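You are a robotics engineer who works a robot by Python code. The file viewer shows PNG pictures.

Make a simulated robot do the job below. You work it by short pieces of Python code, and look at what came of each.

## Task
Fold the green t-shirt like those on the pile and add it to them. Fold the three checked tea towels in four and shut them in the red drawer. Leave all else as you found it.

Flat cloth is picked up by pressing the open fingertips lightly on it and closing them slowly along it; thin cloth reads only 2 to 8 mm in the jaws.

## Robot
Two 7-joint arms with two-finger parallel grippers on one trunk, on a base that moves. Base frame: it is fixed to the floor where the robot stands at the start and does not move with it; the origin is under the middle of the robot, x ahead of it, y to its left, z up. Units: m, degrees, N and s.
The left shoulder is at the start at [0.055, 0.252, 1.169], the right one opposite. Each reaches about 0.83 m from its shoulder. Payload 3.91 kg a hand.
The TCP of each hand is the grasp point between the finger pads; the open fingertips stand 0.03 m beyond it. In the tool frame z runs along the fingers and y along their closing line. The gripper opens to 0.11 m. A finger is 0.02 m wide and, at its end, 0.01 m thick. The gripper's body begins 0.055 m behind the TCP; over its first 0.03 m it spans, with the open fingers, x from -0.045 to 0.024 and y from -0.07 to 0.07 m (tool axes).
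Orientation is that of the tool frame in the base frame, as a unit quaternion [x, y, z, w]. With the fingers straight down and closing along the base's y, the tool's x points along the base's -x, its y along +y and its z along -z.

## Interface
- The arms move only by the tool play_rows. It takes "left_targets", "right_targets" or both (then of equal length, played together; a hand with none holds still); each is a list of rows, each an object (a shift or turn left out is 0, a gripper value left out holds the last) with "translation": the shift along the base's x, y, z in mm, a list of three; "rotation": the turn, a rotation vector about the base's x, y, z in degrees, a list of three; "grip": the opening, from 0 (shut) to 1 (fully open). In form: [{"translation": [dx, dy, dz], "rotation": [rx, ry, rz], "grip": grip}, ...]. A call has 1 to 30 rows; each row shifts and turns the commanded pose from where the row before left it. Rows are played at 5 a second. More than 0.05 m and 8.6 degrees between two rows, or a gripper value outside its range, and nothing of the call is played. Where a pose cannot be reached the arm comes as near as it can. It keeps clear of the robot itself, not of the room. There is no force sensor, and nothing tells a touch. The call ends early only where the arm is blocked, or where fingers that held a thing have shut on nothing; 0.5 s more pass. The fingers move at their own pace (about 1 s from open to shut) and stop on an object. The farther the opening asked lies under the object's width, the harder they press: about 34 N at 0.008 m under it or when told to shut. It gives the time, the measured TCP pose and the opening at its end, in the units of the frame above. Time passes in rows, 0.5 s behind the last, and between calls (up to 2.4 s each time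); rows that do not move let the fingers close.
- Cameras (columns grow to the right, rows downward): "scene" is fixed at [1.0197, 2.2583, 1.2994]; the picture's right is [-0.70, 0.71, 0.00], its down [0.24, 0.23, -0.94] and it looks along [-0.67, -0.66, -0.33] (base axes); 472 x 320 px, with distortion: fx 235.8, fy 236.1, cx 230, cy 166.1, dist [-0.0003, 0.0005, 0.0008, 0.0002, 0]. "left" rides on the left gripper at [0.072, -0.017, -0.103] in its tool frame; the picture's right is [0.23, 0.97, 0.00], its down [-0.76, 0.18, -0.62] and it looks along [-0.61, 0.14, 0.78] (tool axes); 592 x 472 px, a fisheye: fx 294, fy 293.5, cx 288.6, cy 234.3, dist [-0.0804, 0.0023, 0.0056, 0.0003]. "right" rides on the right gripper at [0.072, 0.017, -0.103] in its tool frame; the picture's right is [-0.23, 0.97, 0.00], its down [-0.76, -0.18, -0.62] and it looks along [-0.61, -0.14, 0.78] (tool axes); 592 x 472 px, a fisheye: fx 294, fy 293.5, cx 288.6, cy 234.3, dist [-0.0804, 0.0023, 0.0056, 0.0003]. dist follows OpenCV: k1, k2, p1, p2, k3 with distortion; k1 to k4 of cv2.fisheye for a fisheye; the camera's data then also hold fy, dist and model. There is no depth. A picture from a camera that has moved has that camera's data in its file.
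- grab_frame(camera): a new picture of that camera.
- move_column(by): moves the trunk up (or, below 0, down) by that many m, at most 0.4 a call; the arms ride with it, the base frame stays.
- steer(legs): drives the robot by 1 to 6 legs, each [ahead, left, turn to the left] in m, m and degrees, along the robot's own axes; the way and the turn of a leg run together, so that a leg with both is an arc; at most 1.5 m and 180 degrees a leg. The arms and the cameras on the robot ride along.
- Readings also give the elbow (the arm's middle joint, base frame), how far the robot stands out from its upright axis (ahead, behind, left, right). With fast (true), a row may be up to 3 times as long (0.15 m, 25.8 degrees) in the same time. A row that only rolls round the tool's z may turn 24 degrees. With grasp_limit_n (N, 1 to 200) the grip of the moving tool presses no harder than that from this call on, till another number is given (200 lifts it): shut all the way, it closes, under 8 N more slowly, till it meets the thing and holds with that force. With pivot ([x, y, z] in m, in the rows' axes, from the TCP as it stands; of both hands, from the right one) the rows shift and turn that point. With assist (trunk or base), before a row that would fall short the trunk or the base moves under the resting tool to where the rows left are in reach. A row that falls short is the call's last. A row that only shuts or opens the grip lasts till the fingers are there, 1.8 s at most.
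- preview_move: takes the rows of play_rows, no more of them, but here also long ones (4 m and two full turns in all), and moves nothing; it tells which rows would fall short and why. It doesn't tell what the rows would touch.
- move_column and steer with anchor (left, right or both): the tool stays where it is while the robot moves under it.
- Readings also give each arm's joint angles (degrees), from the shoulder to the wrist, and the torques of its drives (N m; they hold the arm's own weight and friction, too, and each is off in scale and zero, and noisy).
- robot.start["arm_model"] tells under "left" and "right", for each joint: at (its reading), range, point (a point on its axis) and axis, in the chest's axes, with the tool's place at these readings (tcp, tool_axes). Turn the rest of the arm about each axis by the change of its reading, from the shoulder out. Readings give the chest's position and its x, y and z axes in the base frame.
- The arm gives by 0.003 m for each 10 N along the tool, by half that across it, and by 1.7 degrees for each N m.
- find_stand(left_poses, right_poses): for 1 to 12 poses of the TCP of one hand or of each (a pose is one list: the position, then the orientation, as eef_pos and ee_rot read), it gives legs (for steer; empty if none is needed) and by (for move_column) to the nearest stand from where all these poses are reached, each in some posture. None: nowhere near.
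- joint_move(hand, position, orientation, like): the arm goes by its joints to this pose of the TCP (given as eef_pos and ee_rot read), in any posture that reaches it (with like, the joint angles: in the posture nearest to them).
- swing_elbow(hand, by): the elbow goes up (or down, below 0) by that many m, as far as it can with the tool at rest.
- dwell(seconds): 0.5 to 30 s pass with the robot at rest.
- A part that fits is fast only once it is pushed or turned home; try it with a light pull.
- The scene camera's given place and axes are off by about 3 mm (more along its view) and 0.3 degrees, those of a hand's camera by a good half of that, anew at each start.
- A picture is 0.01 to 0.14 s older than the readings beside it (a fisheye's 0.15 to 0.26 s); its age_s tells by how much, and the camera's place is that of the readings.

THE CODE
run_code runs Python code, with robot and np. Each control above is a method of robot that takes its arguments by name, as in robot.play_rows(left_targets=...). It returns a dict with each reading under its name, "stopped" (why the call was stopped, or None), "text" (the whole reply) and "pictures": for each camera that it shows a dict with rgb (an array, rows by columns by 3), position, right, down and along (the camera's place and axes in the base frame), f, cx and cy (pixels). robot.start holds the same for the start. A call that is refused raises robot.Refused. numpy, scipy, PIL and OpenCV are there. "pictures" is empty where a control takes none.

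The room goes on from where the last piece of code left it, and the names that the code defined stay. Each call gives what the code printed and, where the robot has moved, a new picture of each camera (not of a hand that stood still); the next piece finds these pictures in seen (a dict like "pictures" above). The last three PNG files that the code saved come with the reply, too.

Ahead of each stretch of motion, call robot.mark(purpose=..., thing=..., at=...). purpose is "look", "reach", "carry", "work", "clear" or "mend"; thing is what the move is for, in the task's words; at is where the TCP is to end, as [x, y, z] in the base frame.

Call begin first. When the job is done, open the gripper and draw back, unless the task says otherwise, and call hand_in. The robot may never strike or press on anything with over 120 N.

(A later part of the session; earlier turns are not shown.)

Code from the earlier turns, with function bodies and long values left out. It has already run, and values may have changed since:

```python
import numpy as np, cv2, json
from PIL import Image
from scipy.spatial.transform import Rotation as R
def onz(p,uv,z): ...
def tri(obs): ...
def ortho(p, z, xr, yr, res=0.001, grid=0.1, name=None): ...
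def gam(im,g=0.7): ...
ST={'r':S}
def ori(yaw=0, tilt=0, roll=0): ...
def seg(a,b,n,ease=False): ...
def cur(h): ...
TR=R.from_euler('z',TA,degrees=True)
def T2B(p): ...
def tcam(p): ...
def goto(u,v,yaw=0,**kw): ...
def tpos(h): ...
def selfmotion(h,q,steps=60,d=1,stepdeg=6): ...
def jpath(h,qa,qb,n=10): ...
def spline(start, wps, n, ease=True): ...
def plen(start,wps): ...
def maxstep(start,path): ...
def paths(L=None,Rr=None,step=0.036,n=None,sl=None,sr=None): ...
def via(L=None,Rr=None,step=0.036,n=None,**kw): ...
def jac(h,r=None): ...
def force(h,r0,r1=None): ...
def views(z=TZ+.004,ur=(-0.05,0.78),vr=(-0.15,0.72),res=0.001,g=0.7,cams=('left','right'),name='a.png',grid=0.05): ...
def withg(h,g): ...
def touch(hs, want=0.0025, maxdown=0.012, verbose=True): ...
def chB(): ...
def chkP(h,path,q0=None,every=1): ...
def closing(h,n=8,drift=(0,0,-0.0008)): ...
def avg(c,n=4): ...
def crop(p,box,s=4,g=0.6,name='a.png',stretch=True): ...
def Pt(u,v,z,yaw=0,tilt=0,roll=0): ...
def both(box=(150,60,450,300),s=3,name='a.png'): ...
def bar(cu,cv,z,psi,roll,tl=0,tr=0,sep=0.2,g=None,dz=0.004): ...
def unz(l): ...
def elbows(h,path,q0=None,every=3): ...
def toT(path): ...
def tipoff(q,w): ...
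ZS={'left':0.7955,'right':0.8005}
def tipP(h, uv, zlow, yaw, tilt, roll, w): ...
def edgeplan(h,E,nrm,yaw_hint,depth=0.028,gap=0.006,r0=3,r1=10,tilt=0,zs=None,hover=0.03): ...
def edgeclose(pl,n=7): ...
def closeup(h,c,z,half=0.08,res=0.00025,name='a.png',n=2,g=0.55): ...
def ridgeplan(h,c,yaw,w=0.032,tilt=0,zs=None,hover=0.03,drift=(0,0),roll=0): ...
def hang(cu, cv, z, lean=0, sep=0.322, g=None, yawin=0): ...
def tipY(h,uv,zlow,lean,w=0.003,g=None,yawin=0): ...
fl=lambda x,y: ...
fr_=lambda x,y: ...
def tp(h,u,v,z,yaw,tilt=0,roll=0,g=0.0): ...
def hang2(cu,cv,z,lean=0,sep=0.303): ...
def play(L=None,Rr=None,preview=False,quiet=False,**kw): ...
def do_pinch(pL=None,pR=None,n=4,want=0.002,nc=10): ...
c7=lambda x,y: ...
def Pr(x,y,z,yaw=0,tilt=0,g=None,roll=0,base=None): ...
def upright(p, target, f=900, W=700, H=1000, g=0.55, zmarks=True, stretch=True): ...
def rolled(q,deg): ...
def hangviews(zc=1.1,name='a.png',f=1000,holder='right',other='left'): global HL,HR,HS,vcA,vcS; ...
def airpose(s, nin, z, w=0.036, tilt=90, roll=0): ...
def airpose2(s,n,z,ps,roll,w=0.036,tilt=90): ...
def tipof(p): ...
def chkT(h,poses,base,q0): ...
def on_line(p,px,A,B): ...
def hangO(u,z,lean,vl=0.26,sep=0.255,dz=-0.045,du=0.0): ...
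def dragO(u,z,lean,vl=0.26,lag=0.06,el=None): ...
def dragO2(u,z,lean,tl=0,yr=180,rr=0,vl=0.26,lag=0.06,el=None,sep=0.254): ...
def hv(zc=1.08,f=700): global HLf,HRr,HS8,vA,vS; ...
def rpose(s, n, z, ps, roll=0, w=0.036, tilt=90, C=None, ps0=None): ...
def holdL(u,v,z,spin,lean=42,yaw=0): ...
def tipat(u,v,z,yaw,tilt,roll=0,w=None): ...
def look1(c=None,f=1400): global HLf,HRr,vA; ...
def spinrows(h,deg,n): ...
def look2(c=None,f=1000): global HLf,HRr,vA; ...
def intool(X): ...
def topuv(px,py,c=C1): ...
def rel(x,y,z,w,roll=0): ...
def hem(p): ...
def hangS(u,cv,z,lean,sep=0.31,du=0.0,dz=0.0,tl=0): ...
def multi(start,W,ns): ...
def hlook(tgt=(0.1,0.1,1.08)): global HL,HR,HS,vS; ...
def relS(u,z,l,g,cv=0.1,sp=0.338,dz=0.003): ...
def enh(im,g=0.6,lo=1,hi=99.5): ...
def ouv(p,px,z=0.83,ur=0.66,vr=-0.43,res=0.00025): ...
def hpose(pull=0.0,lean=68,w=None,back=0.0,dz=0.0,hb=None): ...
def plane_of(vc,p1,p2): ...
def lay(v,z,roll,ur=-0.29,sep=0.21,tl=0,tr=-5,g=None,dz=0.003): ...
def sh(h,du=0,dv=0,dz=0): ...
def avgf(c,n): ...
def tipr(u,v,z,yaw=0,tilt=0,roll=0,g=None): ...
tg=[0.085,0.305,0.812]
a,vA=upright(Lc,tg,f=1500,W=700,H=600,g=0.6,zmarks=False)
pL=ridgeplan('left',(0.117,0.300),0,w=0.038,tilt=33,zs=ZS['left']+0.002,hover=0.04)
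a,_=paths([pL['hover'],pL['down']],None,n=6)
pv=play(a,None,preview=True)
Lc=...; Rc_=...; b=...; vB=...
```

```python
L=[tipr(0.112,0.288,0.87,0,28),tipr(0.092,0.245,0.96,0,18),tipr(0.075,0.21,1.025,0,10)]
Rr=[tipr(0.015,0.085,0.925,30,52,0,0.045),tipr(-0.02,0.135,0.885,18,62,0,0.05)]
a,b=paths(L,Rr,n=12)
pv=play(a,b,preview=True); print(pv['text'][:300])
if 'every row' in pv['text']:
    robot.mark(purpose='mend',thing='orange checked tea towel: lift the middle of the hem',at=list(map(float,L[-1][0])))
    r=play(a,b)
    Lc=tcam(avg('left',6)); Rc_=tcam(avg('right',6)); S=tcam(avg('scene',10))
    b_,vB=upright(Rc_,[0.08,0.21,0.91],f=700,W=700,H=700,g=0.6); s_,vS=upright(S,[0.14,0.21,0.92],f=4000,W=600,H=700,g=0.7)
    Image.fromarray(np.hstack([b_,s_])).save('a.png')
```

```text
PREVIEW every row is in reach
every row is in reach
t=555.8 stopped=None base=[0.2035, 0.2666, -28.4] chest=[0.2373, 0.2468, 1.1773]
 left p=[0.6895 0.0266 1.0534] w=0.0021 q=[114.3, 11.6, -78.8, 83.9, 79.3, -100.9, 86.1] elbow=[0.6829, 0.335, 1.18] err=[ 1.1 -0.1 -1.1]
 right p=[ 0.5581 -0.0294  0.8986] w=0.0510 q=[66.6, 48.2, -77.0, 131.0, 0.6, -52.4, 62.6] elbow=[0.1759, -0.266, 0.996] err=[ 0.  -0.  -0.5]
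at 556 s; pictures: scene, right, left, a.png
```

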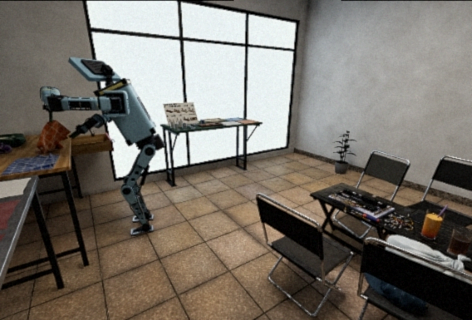

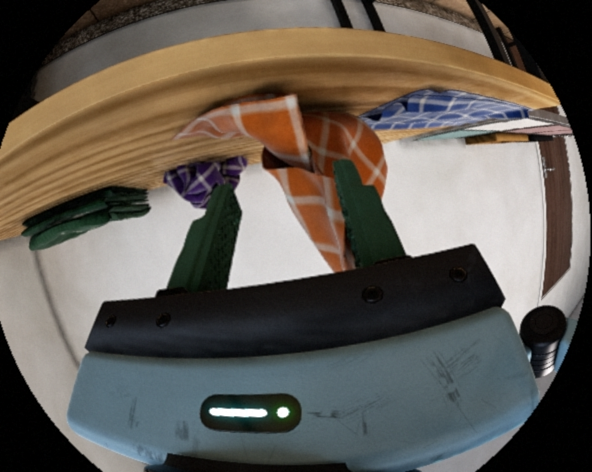

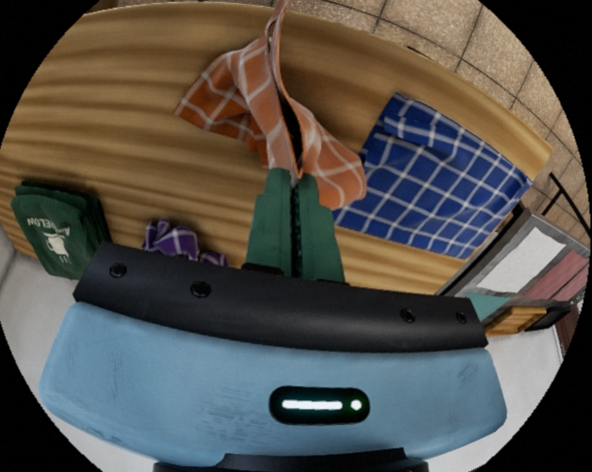

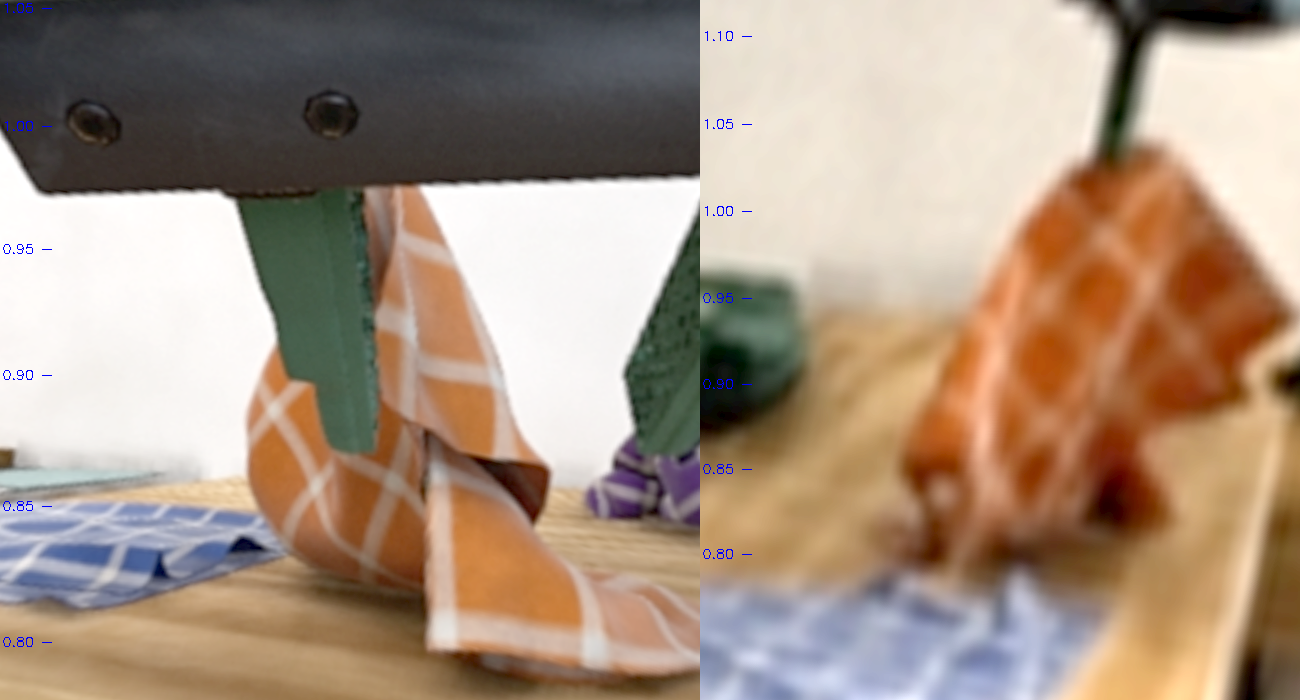

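```python
Lc=tcam(avg('left',10)); Rc_=tcam(avg('right',10)); S=tcam(avg('scene',30))
b_,vB=upright(Rc_,[0.0,0.21,0.92],f=900,W=700,H=800,g=0.6); s_,vS=upright(S,[0.05,0.21,0.94],f=6000,W=700,H=800,g=0.7)
Image.fromarray(np.hstack([b_,s_])).save('a.png')
crop(Lc,(220,0,350,210),s=5,g=0.6,name='b.png')
print(ST['r']['left_width'],Rc_['position'],Lc['position'])
```

```text
0.0021 [-0.1698  0.1044  0.8838] [-0.0199  0.1931  1.1431]
at 557 s; pictures: a.png, b.png
```

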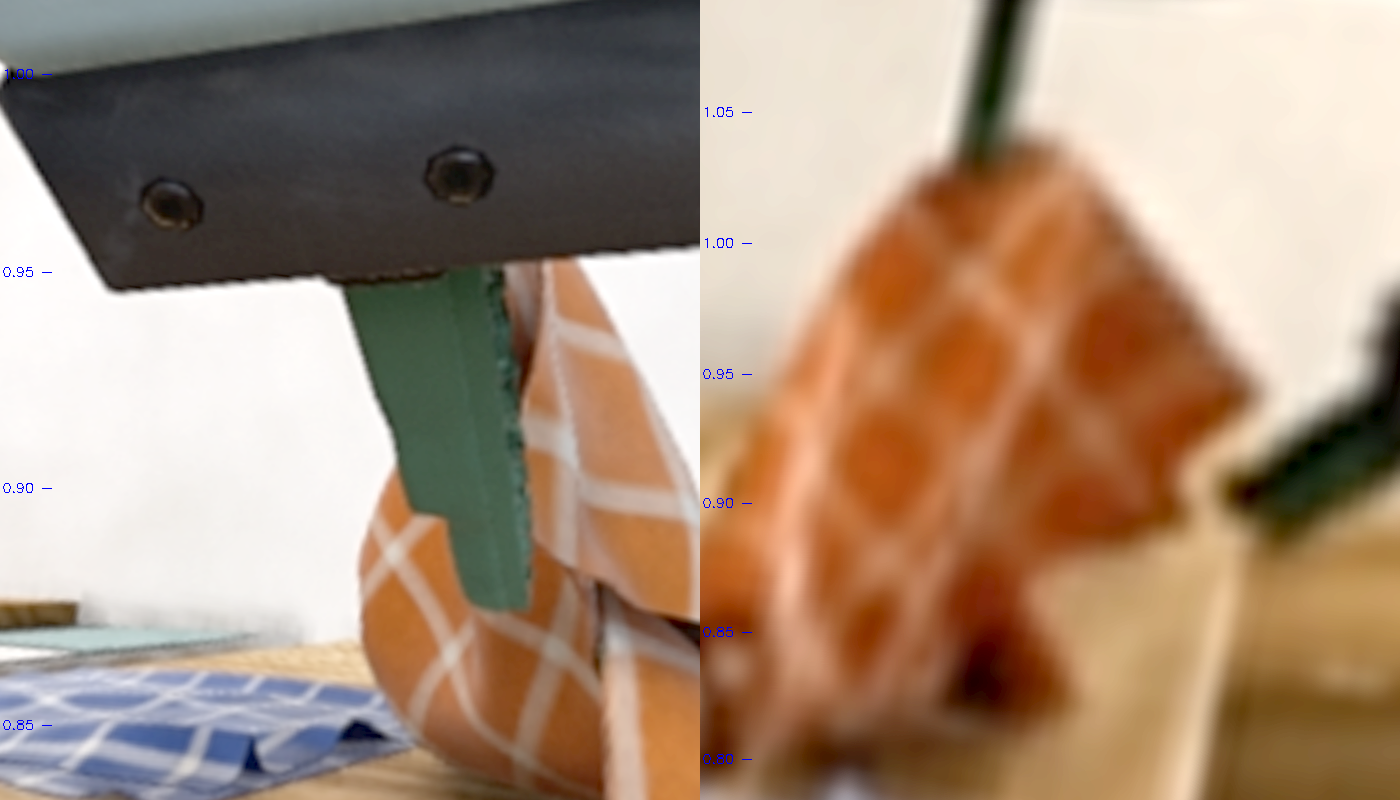

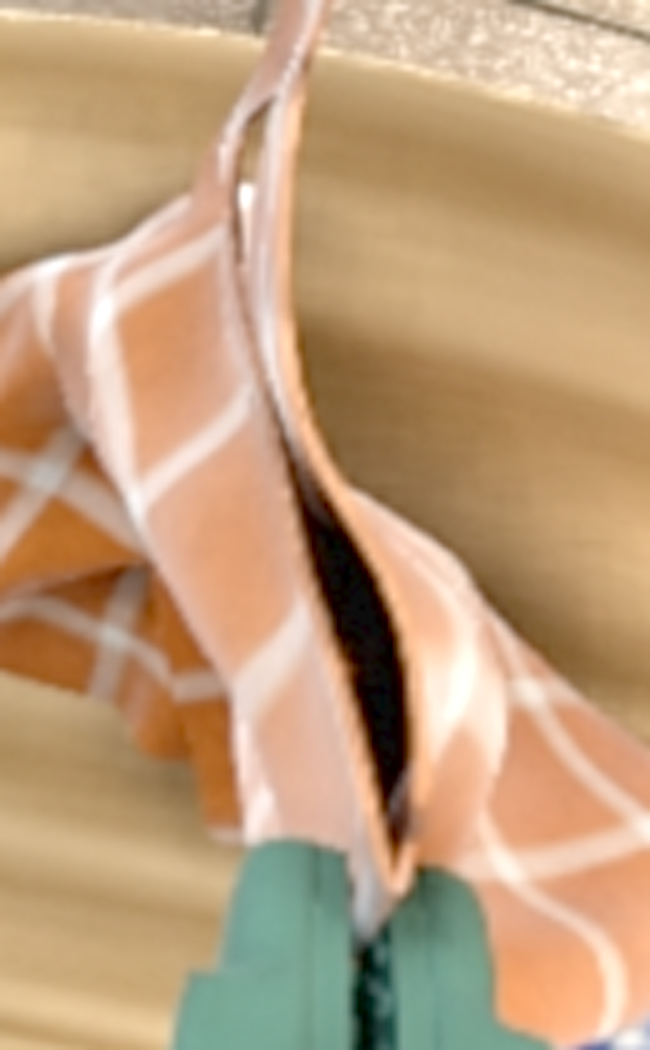

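```python
robot.mark(purpose='mend',thing='orange checked tea towel: both hem corners',at=list(map(float,T2B([-0.09,0.2,0.96]))))
r=goto(-0.55,0.305,-16,anchor='left')
print(tipof(cur('left')),tipof(cur('right')))
Rr=[tipr(-0.11,0.15,0.925,10,60,0,0.05),tipr(-0.095,0.195,0.955,2,58,0,0.05)]
a,b=paths(None,Rr,n=6)
pv=play(None,b,preview=True); print(pv['text'][:300])
if 'every row' in pv['text']:
    r=play(None,b)
    Lc=tcam(avg('left',8)); Rc_=tcam(avg('right',8)); S=tcam(avg('scene',20))
    b_,vB=upright(Rc_,[-0.02,0.205,0.92],f=1100,W=700,H=800,g=0.6); s_,vS=upright(S,[0.0,0.21,0.94],f=6000,W=700,H=800,g=0.7)
    Image.fromarray(np.hstack([b_,s_])).save('a.png')
```

```text
t=559.4 stopped=None base=[0.1096, 0.2569, -28.7] chest=[0.1401, 0.2361, 1.1771]
 left p=[0.6913 0.028  1.0535] w=0.0021 q=[114.6, 12.8, -78.3, 66.9, 76.7, -97.8, 67.9] elbow=[0.5889, 0.33, 1.1821] err=[0. 0. 0.]
 right p=[ 0.4598 -0.0412  0.8984] w=0.0510 q=[66.6, 48.2, -77.0, 131.0, 0.6, -52.4, 62.6] elbow=[0.0759, -0.2769, 0.996] err=[0. 0. 0.]
baseT [ -0.5453   0.3084 -16.1   ]
[0.0775 0.2119 1.024 ] [-0.1133  0.1019  0.8842]
PREVIEW every row is in reach
every row is in reach
t=561.2 stopped=None base=[0.1094, 0.2569, -28.7] chest=[0.1394, 0.2358, 1.1771]
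 left p=[0.6903 0.0277 1.0536] w=0.0021 q=[114.6, 12.8, -78.3, 66.9, 76.7, -97.8, 67.9] elbow=[0.5882, 0.3299, 1.1817] err=[-1.  -0.3  0.1]
 right p=[0.4981 0.053  0.9713] w=0.0510 q=[72.9, 18.0, -74.6, 129.3, 1.6, -95.3, 65.8] elbow=[0.2202, -0.181, 0.9639] err=[-1.2  0.3  0.4]
at 561 s; pictures: scene, right, a.png
```

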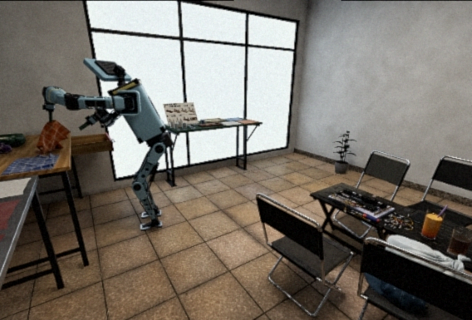

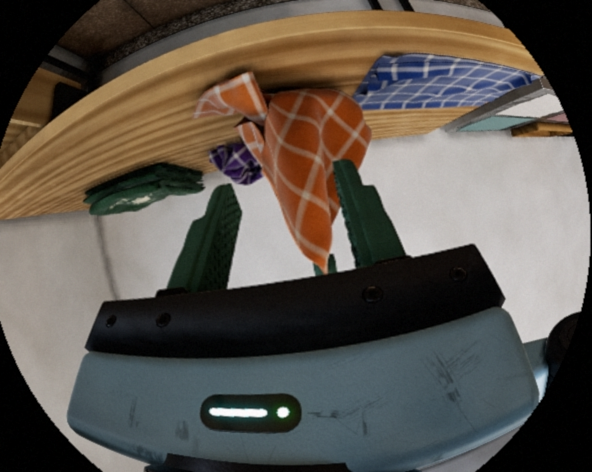

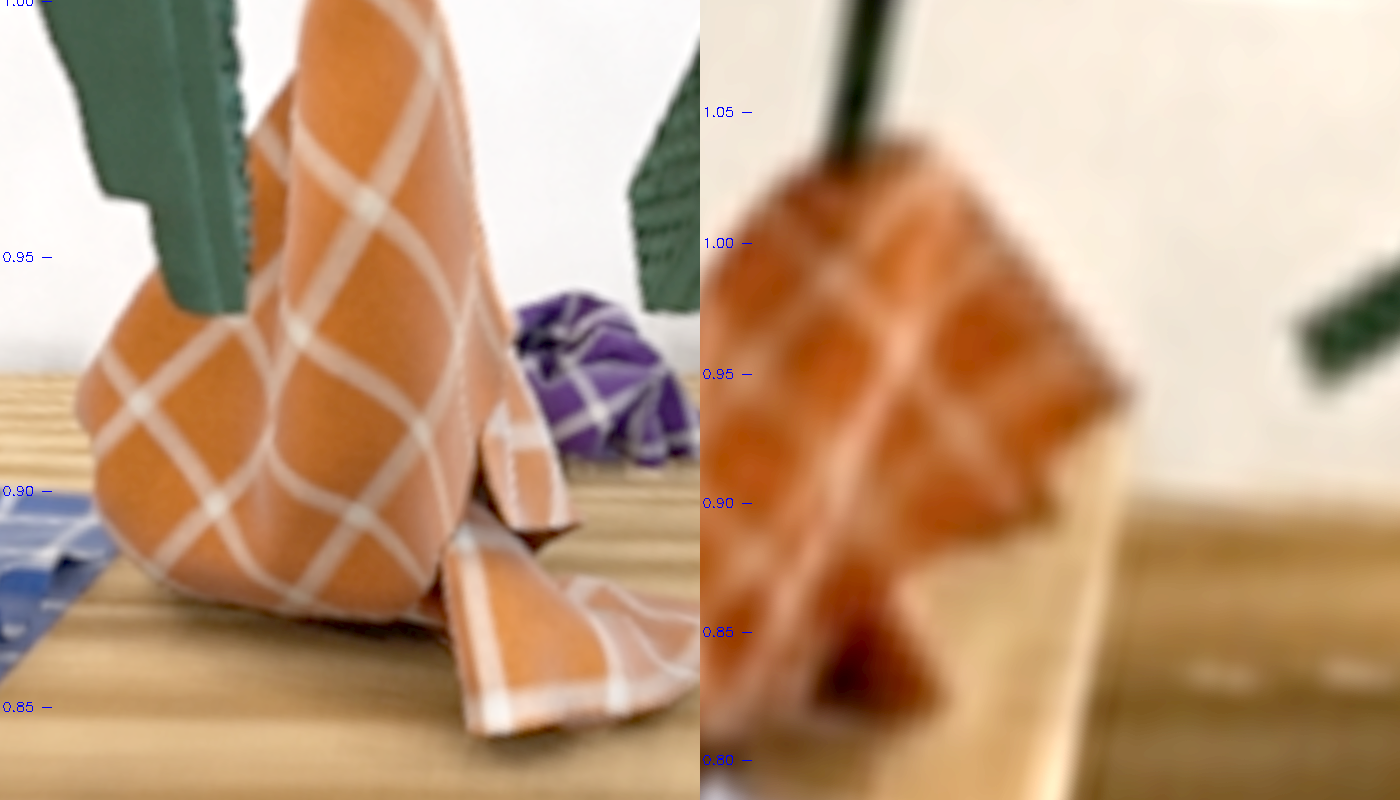

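```python
L=[tipr(0.05,0.212,1.04,0,42)]
Rr=[tipr(-0.085,0.195,0.905,2,70,0,0.06)]
a,b=paths(L,Rr,n=7)
pv=play(a,b,preview=True); print(pv['text'][:300])
def flag(tg=(0.02,0.205,0.90),f=1100):
    global Lc,Rc_,S,vB,vS
    Lc=tcam(avg('left',8)); Rc_=tcam(avg('right',8)); S=tcam(avg('scene',20))
    b_,vB=upright(Rc_,tg,f=f,W=700,H=800,g=0.6); s_,vS=upright(S,[tg[0]+0.02,tg[1],tg[2]+0.03],f=6000,W=700,H=800,g=0.7)
    Image.fromarray(np.hstack([b_,s_])).save('a.png')
if 'every row' in pv['text']:
    r=play(a,b); flag()
```

```text
PREVIEW every row is in reach
every row is in reach
t=563.3 stopped=None base=[0.1095, 0.2569, -28.7] chest=[0.1396, 0.2361, 1.1773]
 left p=[0.6491 0.0374 1.0627] w=0.0021 q=[116.6, 19.1, -88.0, 99.9, 51.3, -96.5, 93.6] elbow=[0.599, 0.364, 1.1883] err=[-0.9  0.   0.4]
 right p=[0.5053 0.0511 0.9157] w=0.0609 q=[66.6, 21.8, -83.9, 123.0, -20.9, -81.4, 74.0] elbow=[0.1829, -0.184, 0.938] err=[-1.1  0.1  0.4]
at 564 s; pictures: scene, right, left, a.png
```

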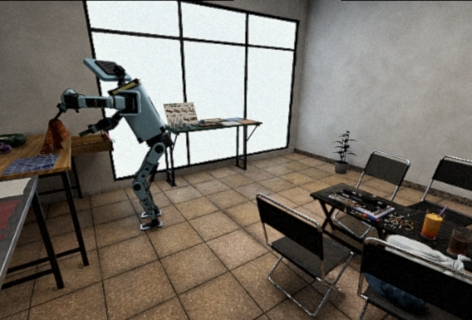

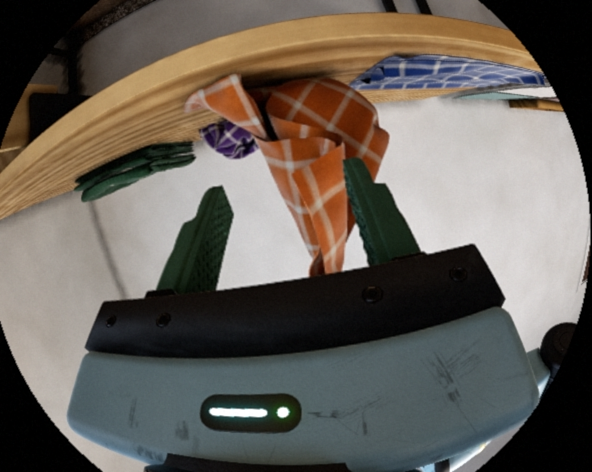

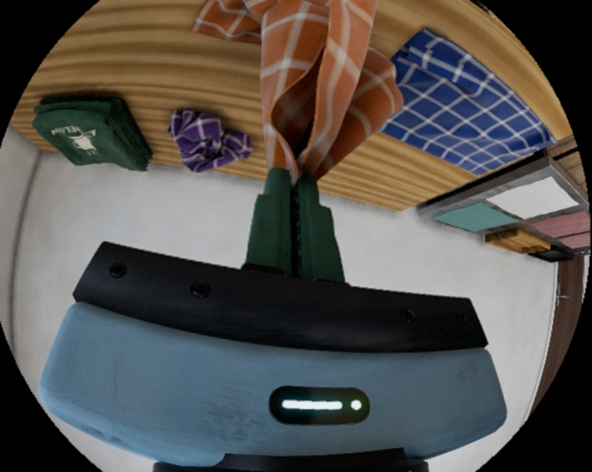

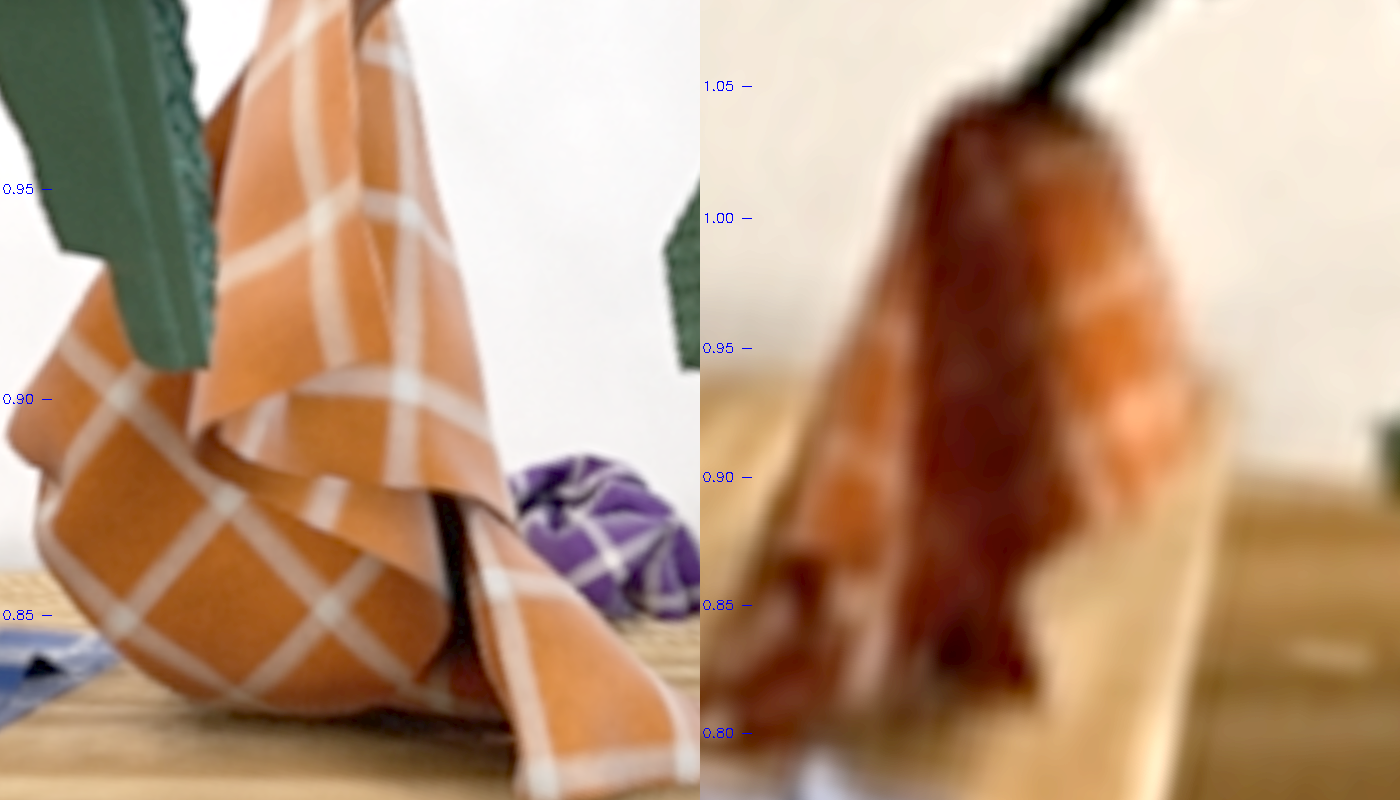

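```python
L=[tipr(0.06,0.215,1.08,0,10,-3),tipr(0.07,0.22,1.13,0,-10,-15),tipr(0.07,0.225,1.165,0,-5,-38)]
Rr=[tipr(-0.085,0.13,0.96,20,66,0,0.055),tipr(-0.06,0.07,1.02,42,62,0,0.05)]
a,b=paths(L,Rr,n=14)
pv=play(a,b,preview=True); print(pv['text'][:300])
if 'every row' in pv['text']:
    r=play(a,b); flag((0.03,0.19,1.02),f=800)
```

```text
PREVIEW every row is in reach
every row is in reach
t=567.8 stopped=None base=[0.1095, 0.2569, -28.7] chest=[0.1395, 0.2358, 1.177]
 left p=[0.6976 0.0581 1.1894] w=0.0021 q=[112.9, 24.5, -54.5, 67.2, 99.6, -92.1, 60.2] elbow=[0.607, 0.4, 1.183] err=[-0.9 -0.6  0.8]
 right p=[ 0.5075 -0.0946  1.0345] w=0.0519 q=[113.9, 56.5, -98.9, 119.1, 73.9, -20.7, 13.3] elbow=[0.093, -0.323, 1.1661] err=[-0.6  0.   0.4]
at 568 s; pictures: scene, right, left, a.png
```

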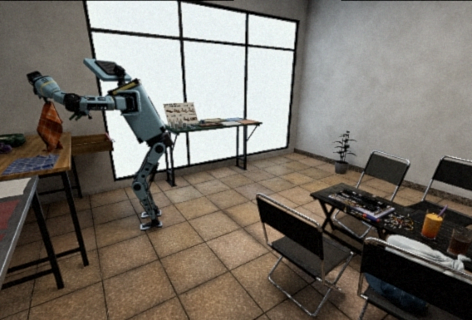

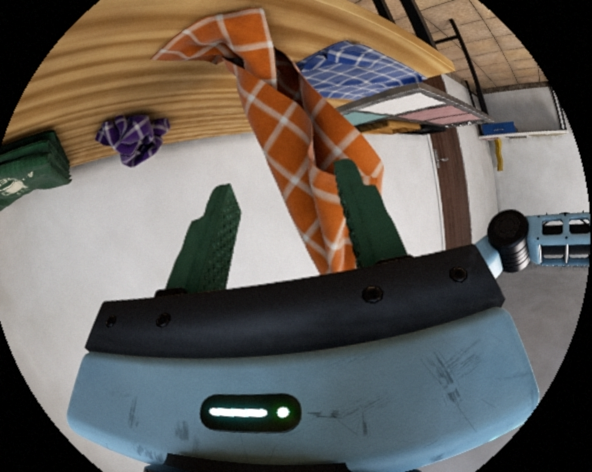

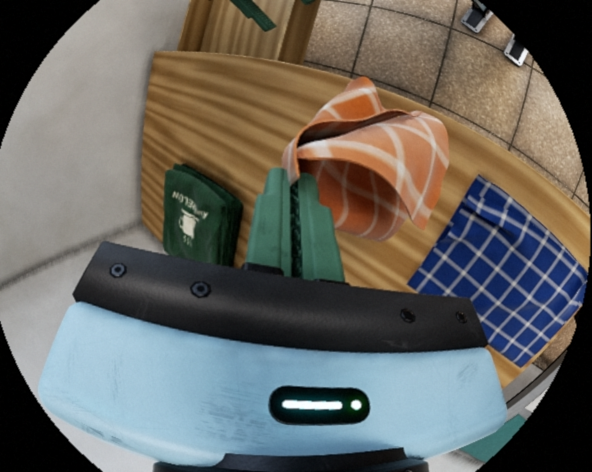

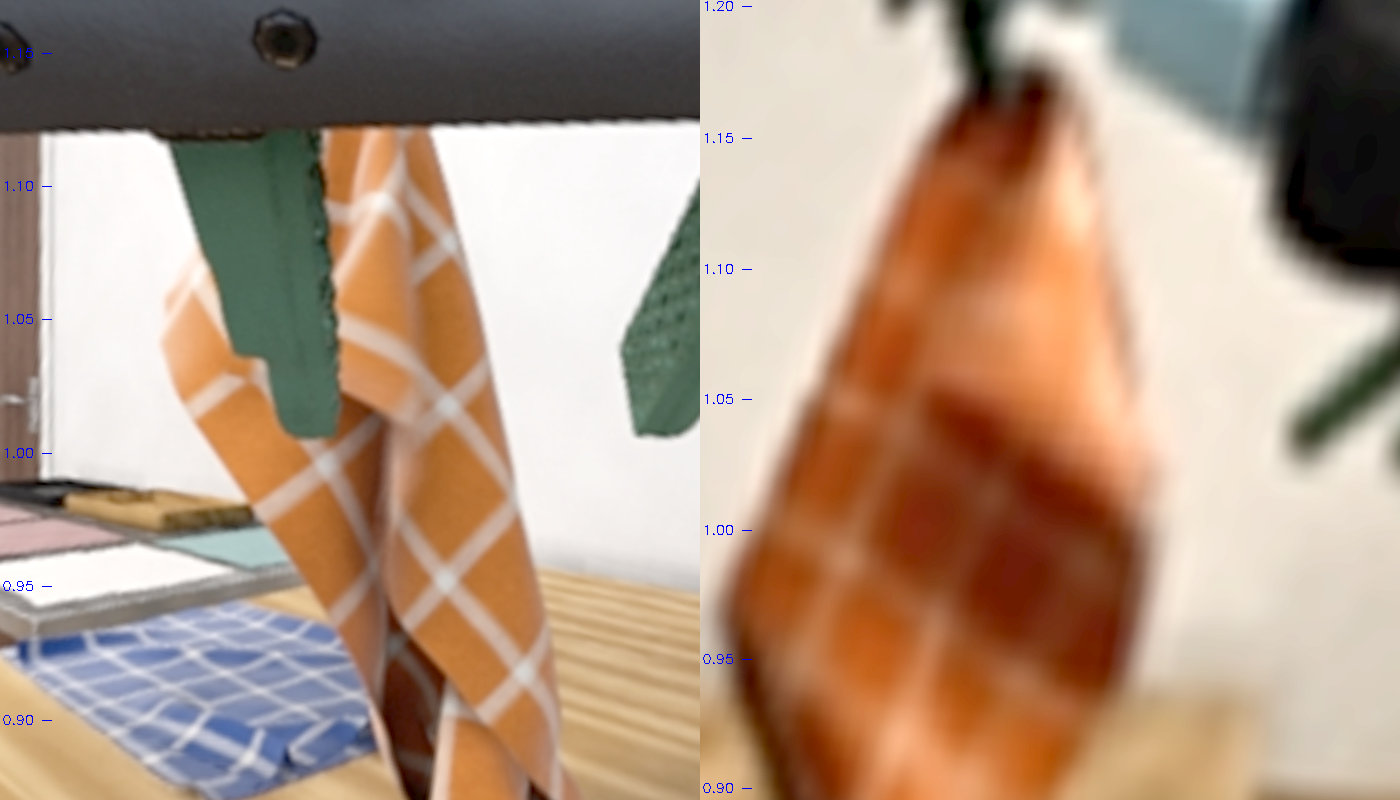

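```python
Lc=tcam(avg('left',12)); crop(Lc,(265,60,465,255),s=5,g=0.65,name='b.png')
im=gam(ortho(Lc,1.04,(-0.08,0.2),(0.08,0.38),0.0004,0.02),0.7); Image.fromarray(im).save('a.png'); print(Lc['position'],Rc_['position'])
```

```text
[0.0077 0.2965 1.2862] [-0.1848 -0.0192  1.0191]
at 571 s; pictures: b.png, a.png
```

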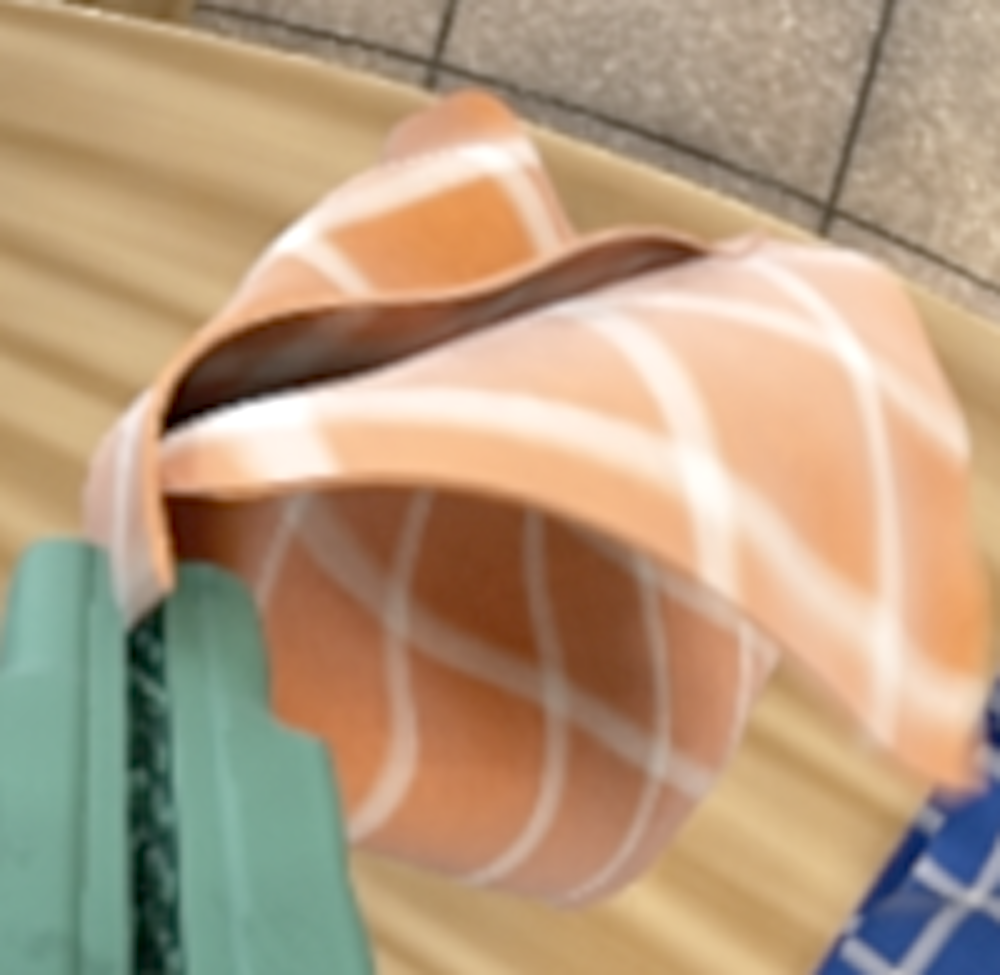

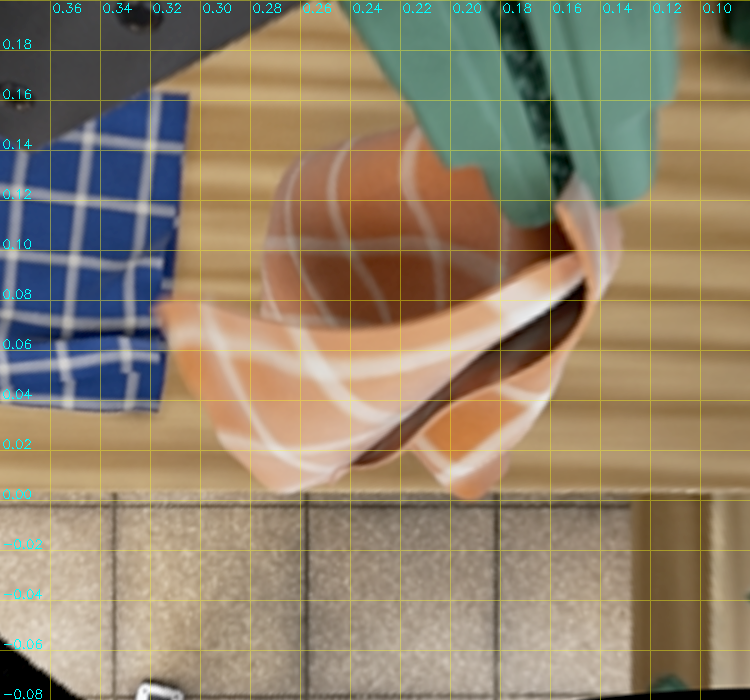

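```python
L=[tipr(0.095,0.22,1.185,35,-5,-38),tipr(0.13,0.21,1.20,78,-5,-38)]
Rr=[tipr(-0.06,0.09,1.055,30,70,0,0.045),tipr(-0.05,0.13,1.09,15,78,0,0.04)]
a,b=paths(L,Rr,n=14)
pv=play(a,b,preview=True); print(pv['text'][:400])
if 'every row' in pv['text']:
    robot.mark(purpose='mend',thing='orange checked tea towel: present a corner to the right hand',at=list(map(float,L[-1][0])))
    r=play(a,b); flag((0.05,0.19,1.08),f=900)
    Image.fromarray(gam(ortho(Lc,1.08,(-0.04,0.24),(0.06,0.34),0.0004,0.02),0.7)).save('b.png')
```

```text
PREVIEW every row is in reach
every row is in reach
t=574.3 stopped=None base=[0.1095, 0.2569, -28.7] chest=[0.1394, 0.2358, 1.1774]
 left p=[0.7306 0.0235 1.2238] w=0.0021 q=[123.4, 17.8, -68.6, 74.6, 62.5, -91.4, 144.2] elbow=[0.592, 0.3618, 1.237] err=[-0.9 -0.1  0.2]
 right p=[ 0.5238 -0.0271  1.0965] w=0.0399 q=[91.3, 40.0, -73.6, 133.7, 9.7, -63.3, 68.9] elbow=[0.1679, -0.2851, 1.075] err=[-0.9 -0.6  0.3]
at 575 s; pictures: scene, right, left, a.png, b.png
```

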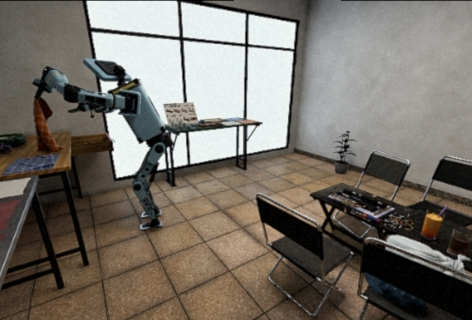

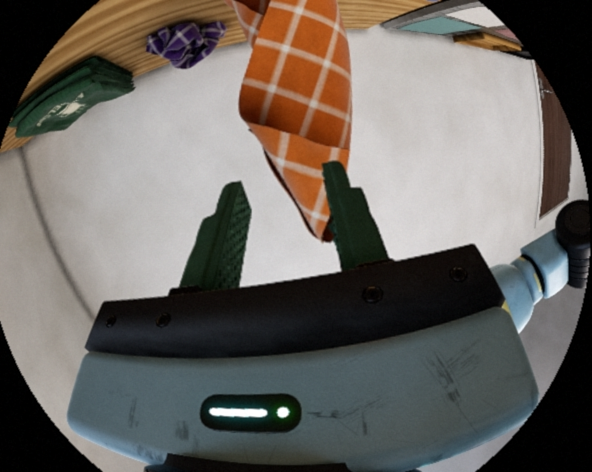

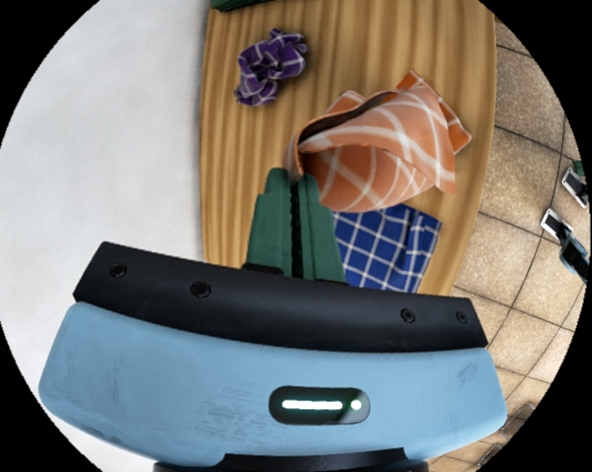

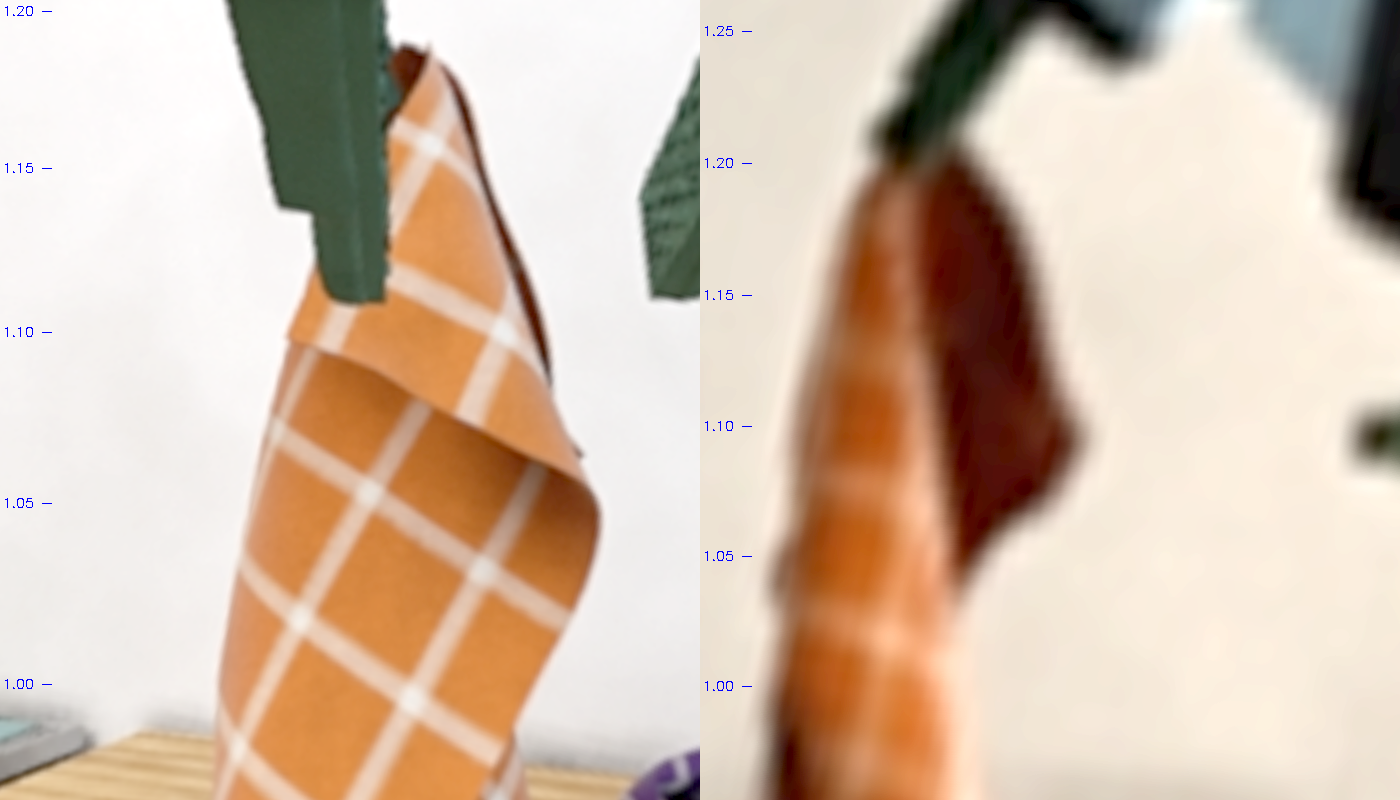

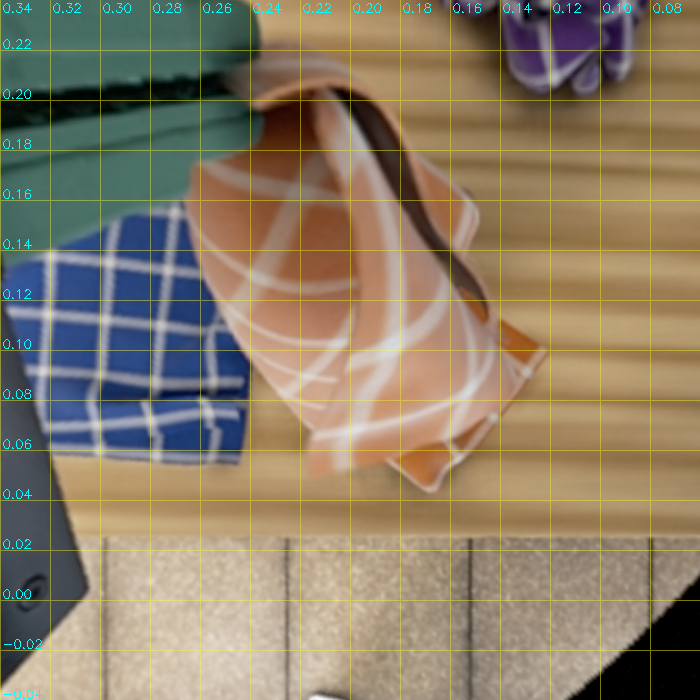

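```python
L=[tipr(0.095,0.215,1.185,90,-15,-10)]
Rr=[tipr(-0.065,0.15,1.085,10,76,0,0.04)]
a,b=paths(L,Rr,n=7)
pv=play(a,b,preview=True); print(pv['text'][:400])
if 'every row' in pv['text']:
    r=play(a,b); flag((0.03,0.19,1.08),f=900)
    Image.fromarray(gam(ortho(Lc,1.08,(-0.06,0.22),(0.04,0.32),0.0004,0.02),0.7)).save('b.png')
```

```text
PREVIEW every row is in reach
every row is in reach
t=577.3 stopped=None base=[0.1095, 0.2569, -28.7] chest=[0.1397, 0.236, 1.1769]
 left p=[0.7105 0.035  1.2139] w=0.0021 q=[123.8, 12.7, -62.0, 56.6, 80.4, -102.8, 148.6] elbow=[0.5821, 0.335, 1.242] err=[-0.4  0.2  0.4]
 right p=[ 0.5145 -0.001   1.0927] w=0.0399 q=[91.0, 32.8, -74.5, 135.9, 7.1, -77.9, 70.5] elbow=[0.2018, -0.2628, 1.064] err=[-0.2  0.1  0.4]
at 578 s; pictures: scene, right, left, a.png, b.png
```

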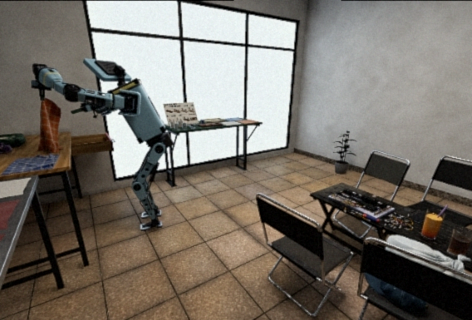

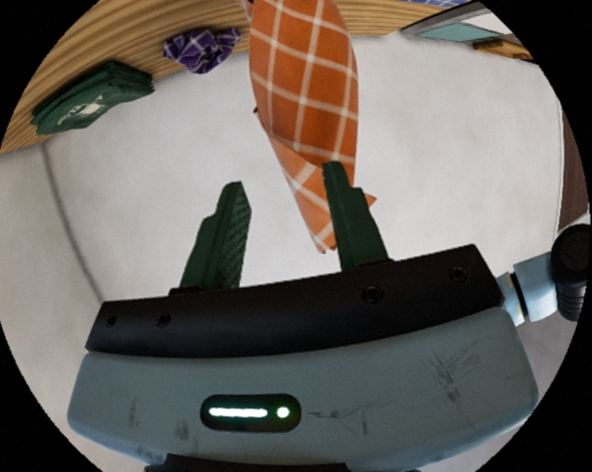

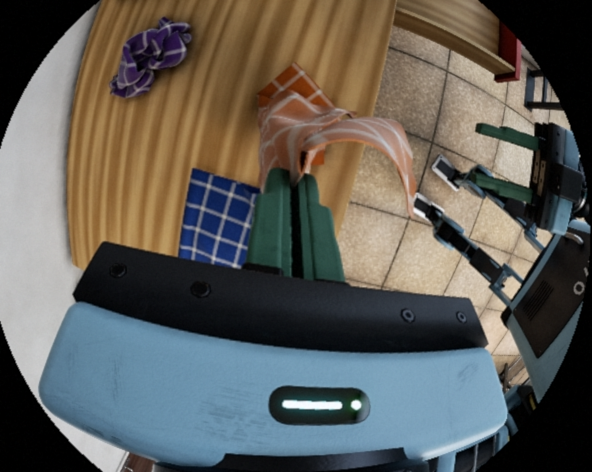

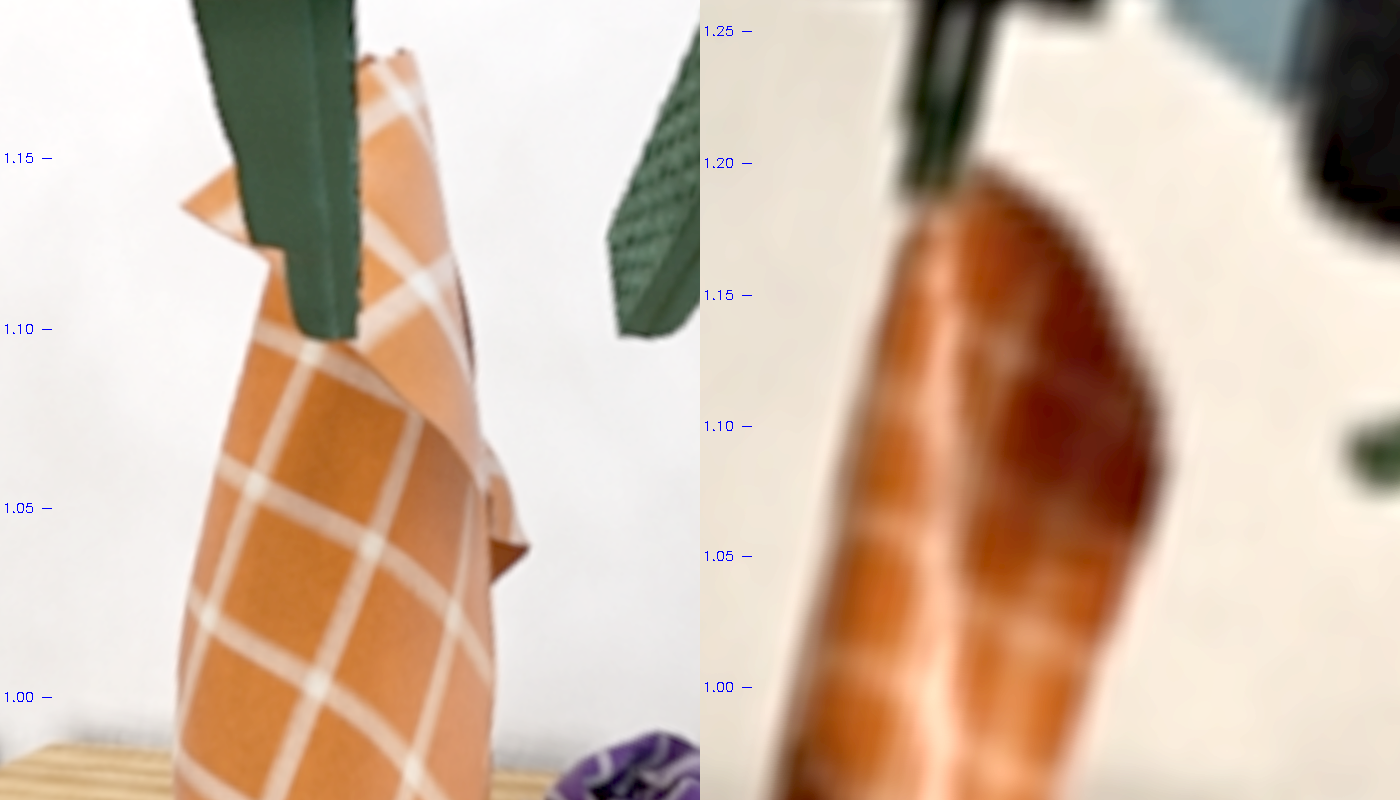

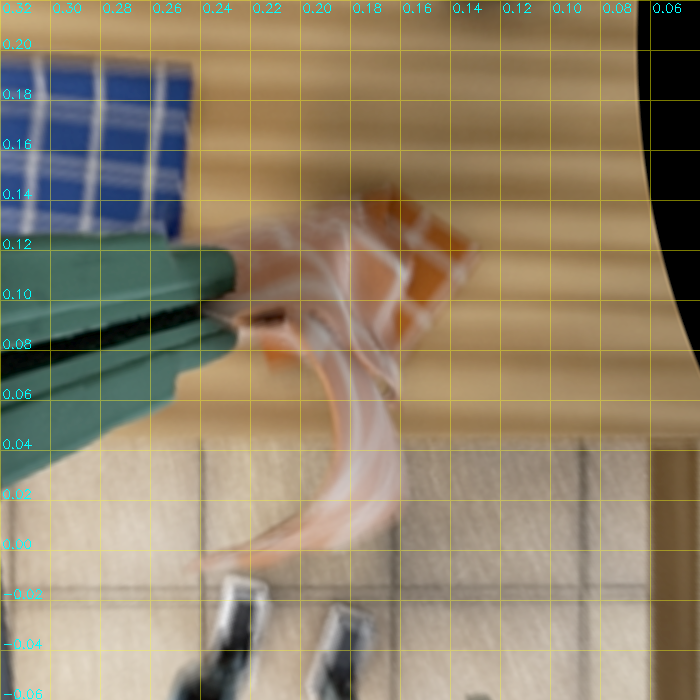

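```python
n=29; t=np.arange(1,n+1)/n; s=0.85*t+0.15*(3*t*t-2*t**3)
t0=tipof(cur('left')); t1=np.array([0.035,0.275,1.215])
a=[tipr(*(t0+(t1-t0)*x),90-222*x,-15+5*x,-10) for x in s]
Rr=[tipr(-0.05,0.09,1.14,35,68,0,0.038),tipr(0.0,0.075,1.20,58,58,0,0.036)]
_,b=paths(None,Rr,n=n)
pv=play(a,b,preview=True); print(pv['text'][:600])
if 'every row' in pv['text']:
    r=play(a,b); flag((0.05,0.2,1.15),f=900)
    Image.fromarray(gam(ortho(Lc,1.15,(-0.08,0.2),(0.08,0.36),0.0004,0.02),0.7)).save('b.png')
```

```text
PREVIEW left hand would fall short: row 12, 13, 14, 17, 19 (row 12: joint 6 at its end (1 is at the shoulder); short by 0.001 m and 5.0 degrees; another posture of the arm reaches the last pose; with assist the robot looks for a place from which the rows are in reach)
left hand would fall short: row 12, 13, 14, 17, 19 (row 12: joint 6 at its end (1 is at the shoulder); short by 0.001 m and 5.0 degrees; another posture of the arm reaches the last pose; with assist the robot looks for a place from which the rows are in reach)
at 579 s; pictures: scene
```

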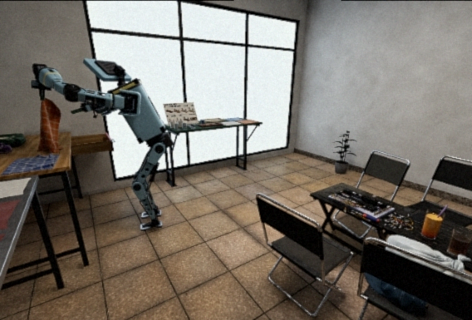

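```python
n=20; t=np.arange(1,n+1)/n; s=0.6*t+0.4*(3*t*t-2*t**3)
p0,q0,_=cur('left'); t0=tipof(cur('left'))
# stage 1: small move to an almost upright pose while starting the spin; stage 2: pure roll
qa=R.from_euler('y',-5,degrees=True)*ori(50,0,0); ca=np.array([0.06,0.25,1.19])
A=(T2B(ca-qa.apply([0,0,0.03])),TR*qa,None)
a=seg(cur('left'),A,6)
m=14; tt=np.arange(1,m+1)/m; ss=0.5*tt+0.5*np.sin(tt*np.pi/2)
a+= [(A[0].copy(),rolled(A[1],182*x),None) for x in ss]
print((TR.inv()*a[-1][1]).apply([1,0,0]))
Rr=[tipr(-0.05,0.08,1.12,35,68,0,0.038),tipr(0.02,0.055,1.18,58,58,0,0.036)]
_,b=paths(None,Rr,n=n)
pv=play(a,b,preview=True); print(pv['text'][:600])
if 'every row' in pv['text']:
    r=play(a,b); flag((0.07,0.18,1.12),f=900)
    Image.fromarray(gam(ortho(Lc,1.12,(-0.06,0.22),(0.08,0.36),0.0004,0.02),0.7)).save('b.png')
```

```text
[0.6666 0.7431 0.0583]
PREVIEW every row is in reach
every row is in reach
t=583.9 stopped=None base=[0.1095, 0.2569, -28.7] chest=[0.1395, 0.2359, 1.1771]
 left p=[0.6847 0.0683 1.2202] w=0.0021 q=[135.3, 12.8, -84.0, 55.9, 97.5, -108.0, -70.8] elbow=[0.5659, 0.341, 1.2951] err=[-0.3 -0.2  0.3]
 right p=[ 0.5879 -0.1322  1.1962] w=0.0369 q=[116.7, 39.2, -72.5, 82.2, 119.9, -59.2, -34.1] elbow=[0.186, -0.2909, 1.1939] err=[-0.3 -0.4  0.3]
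at 584 s; pictures: scene, right, left, a.png, b.png
```

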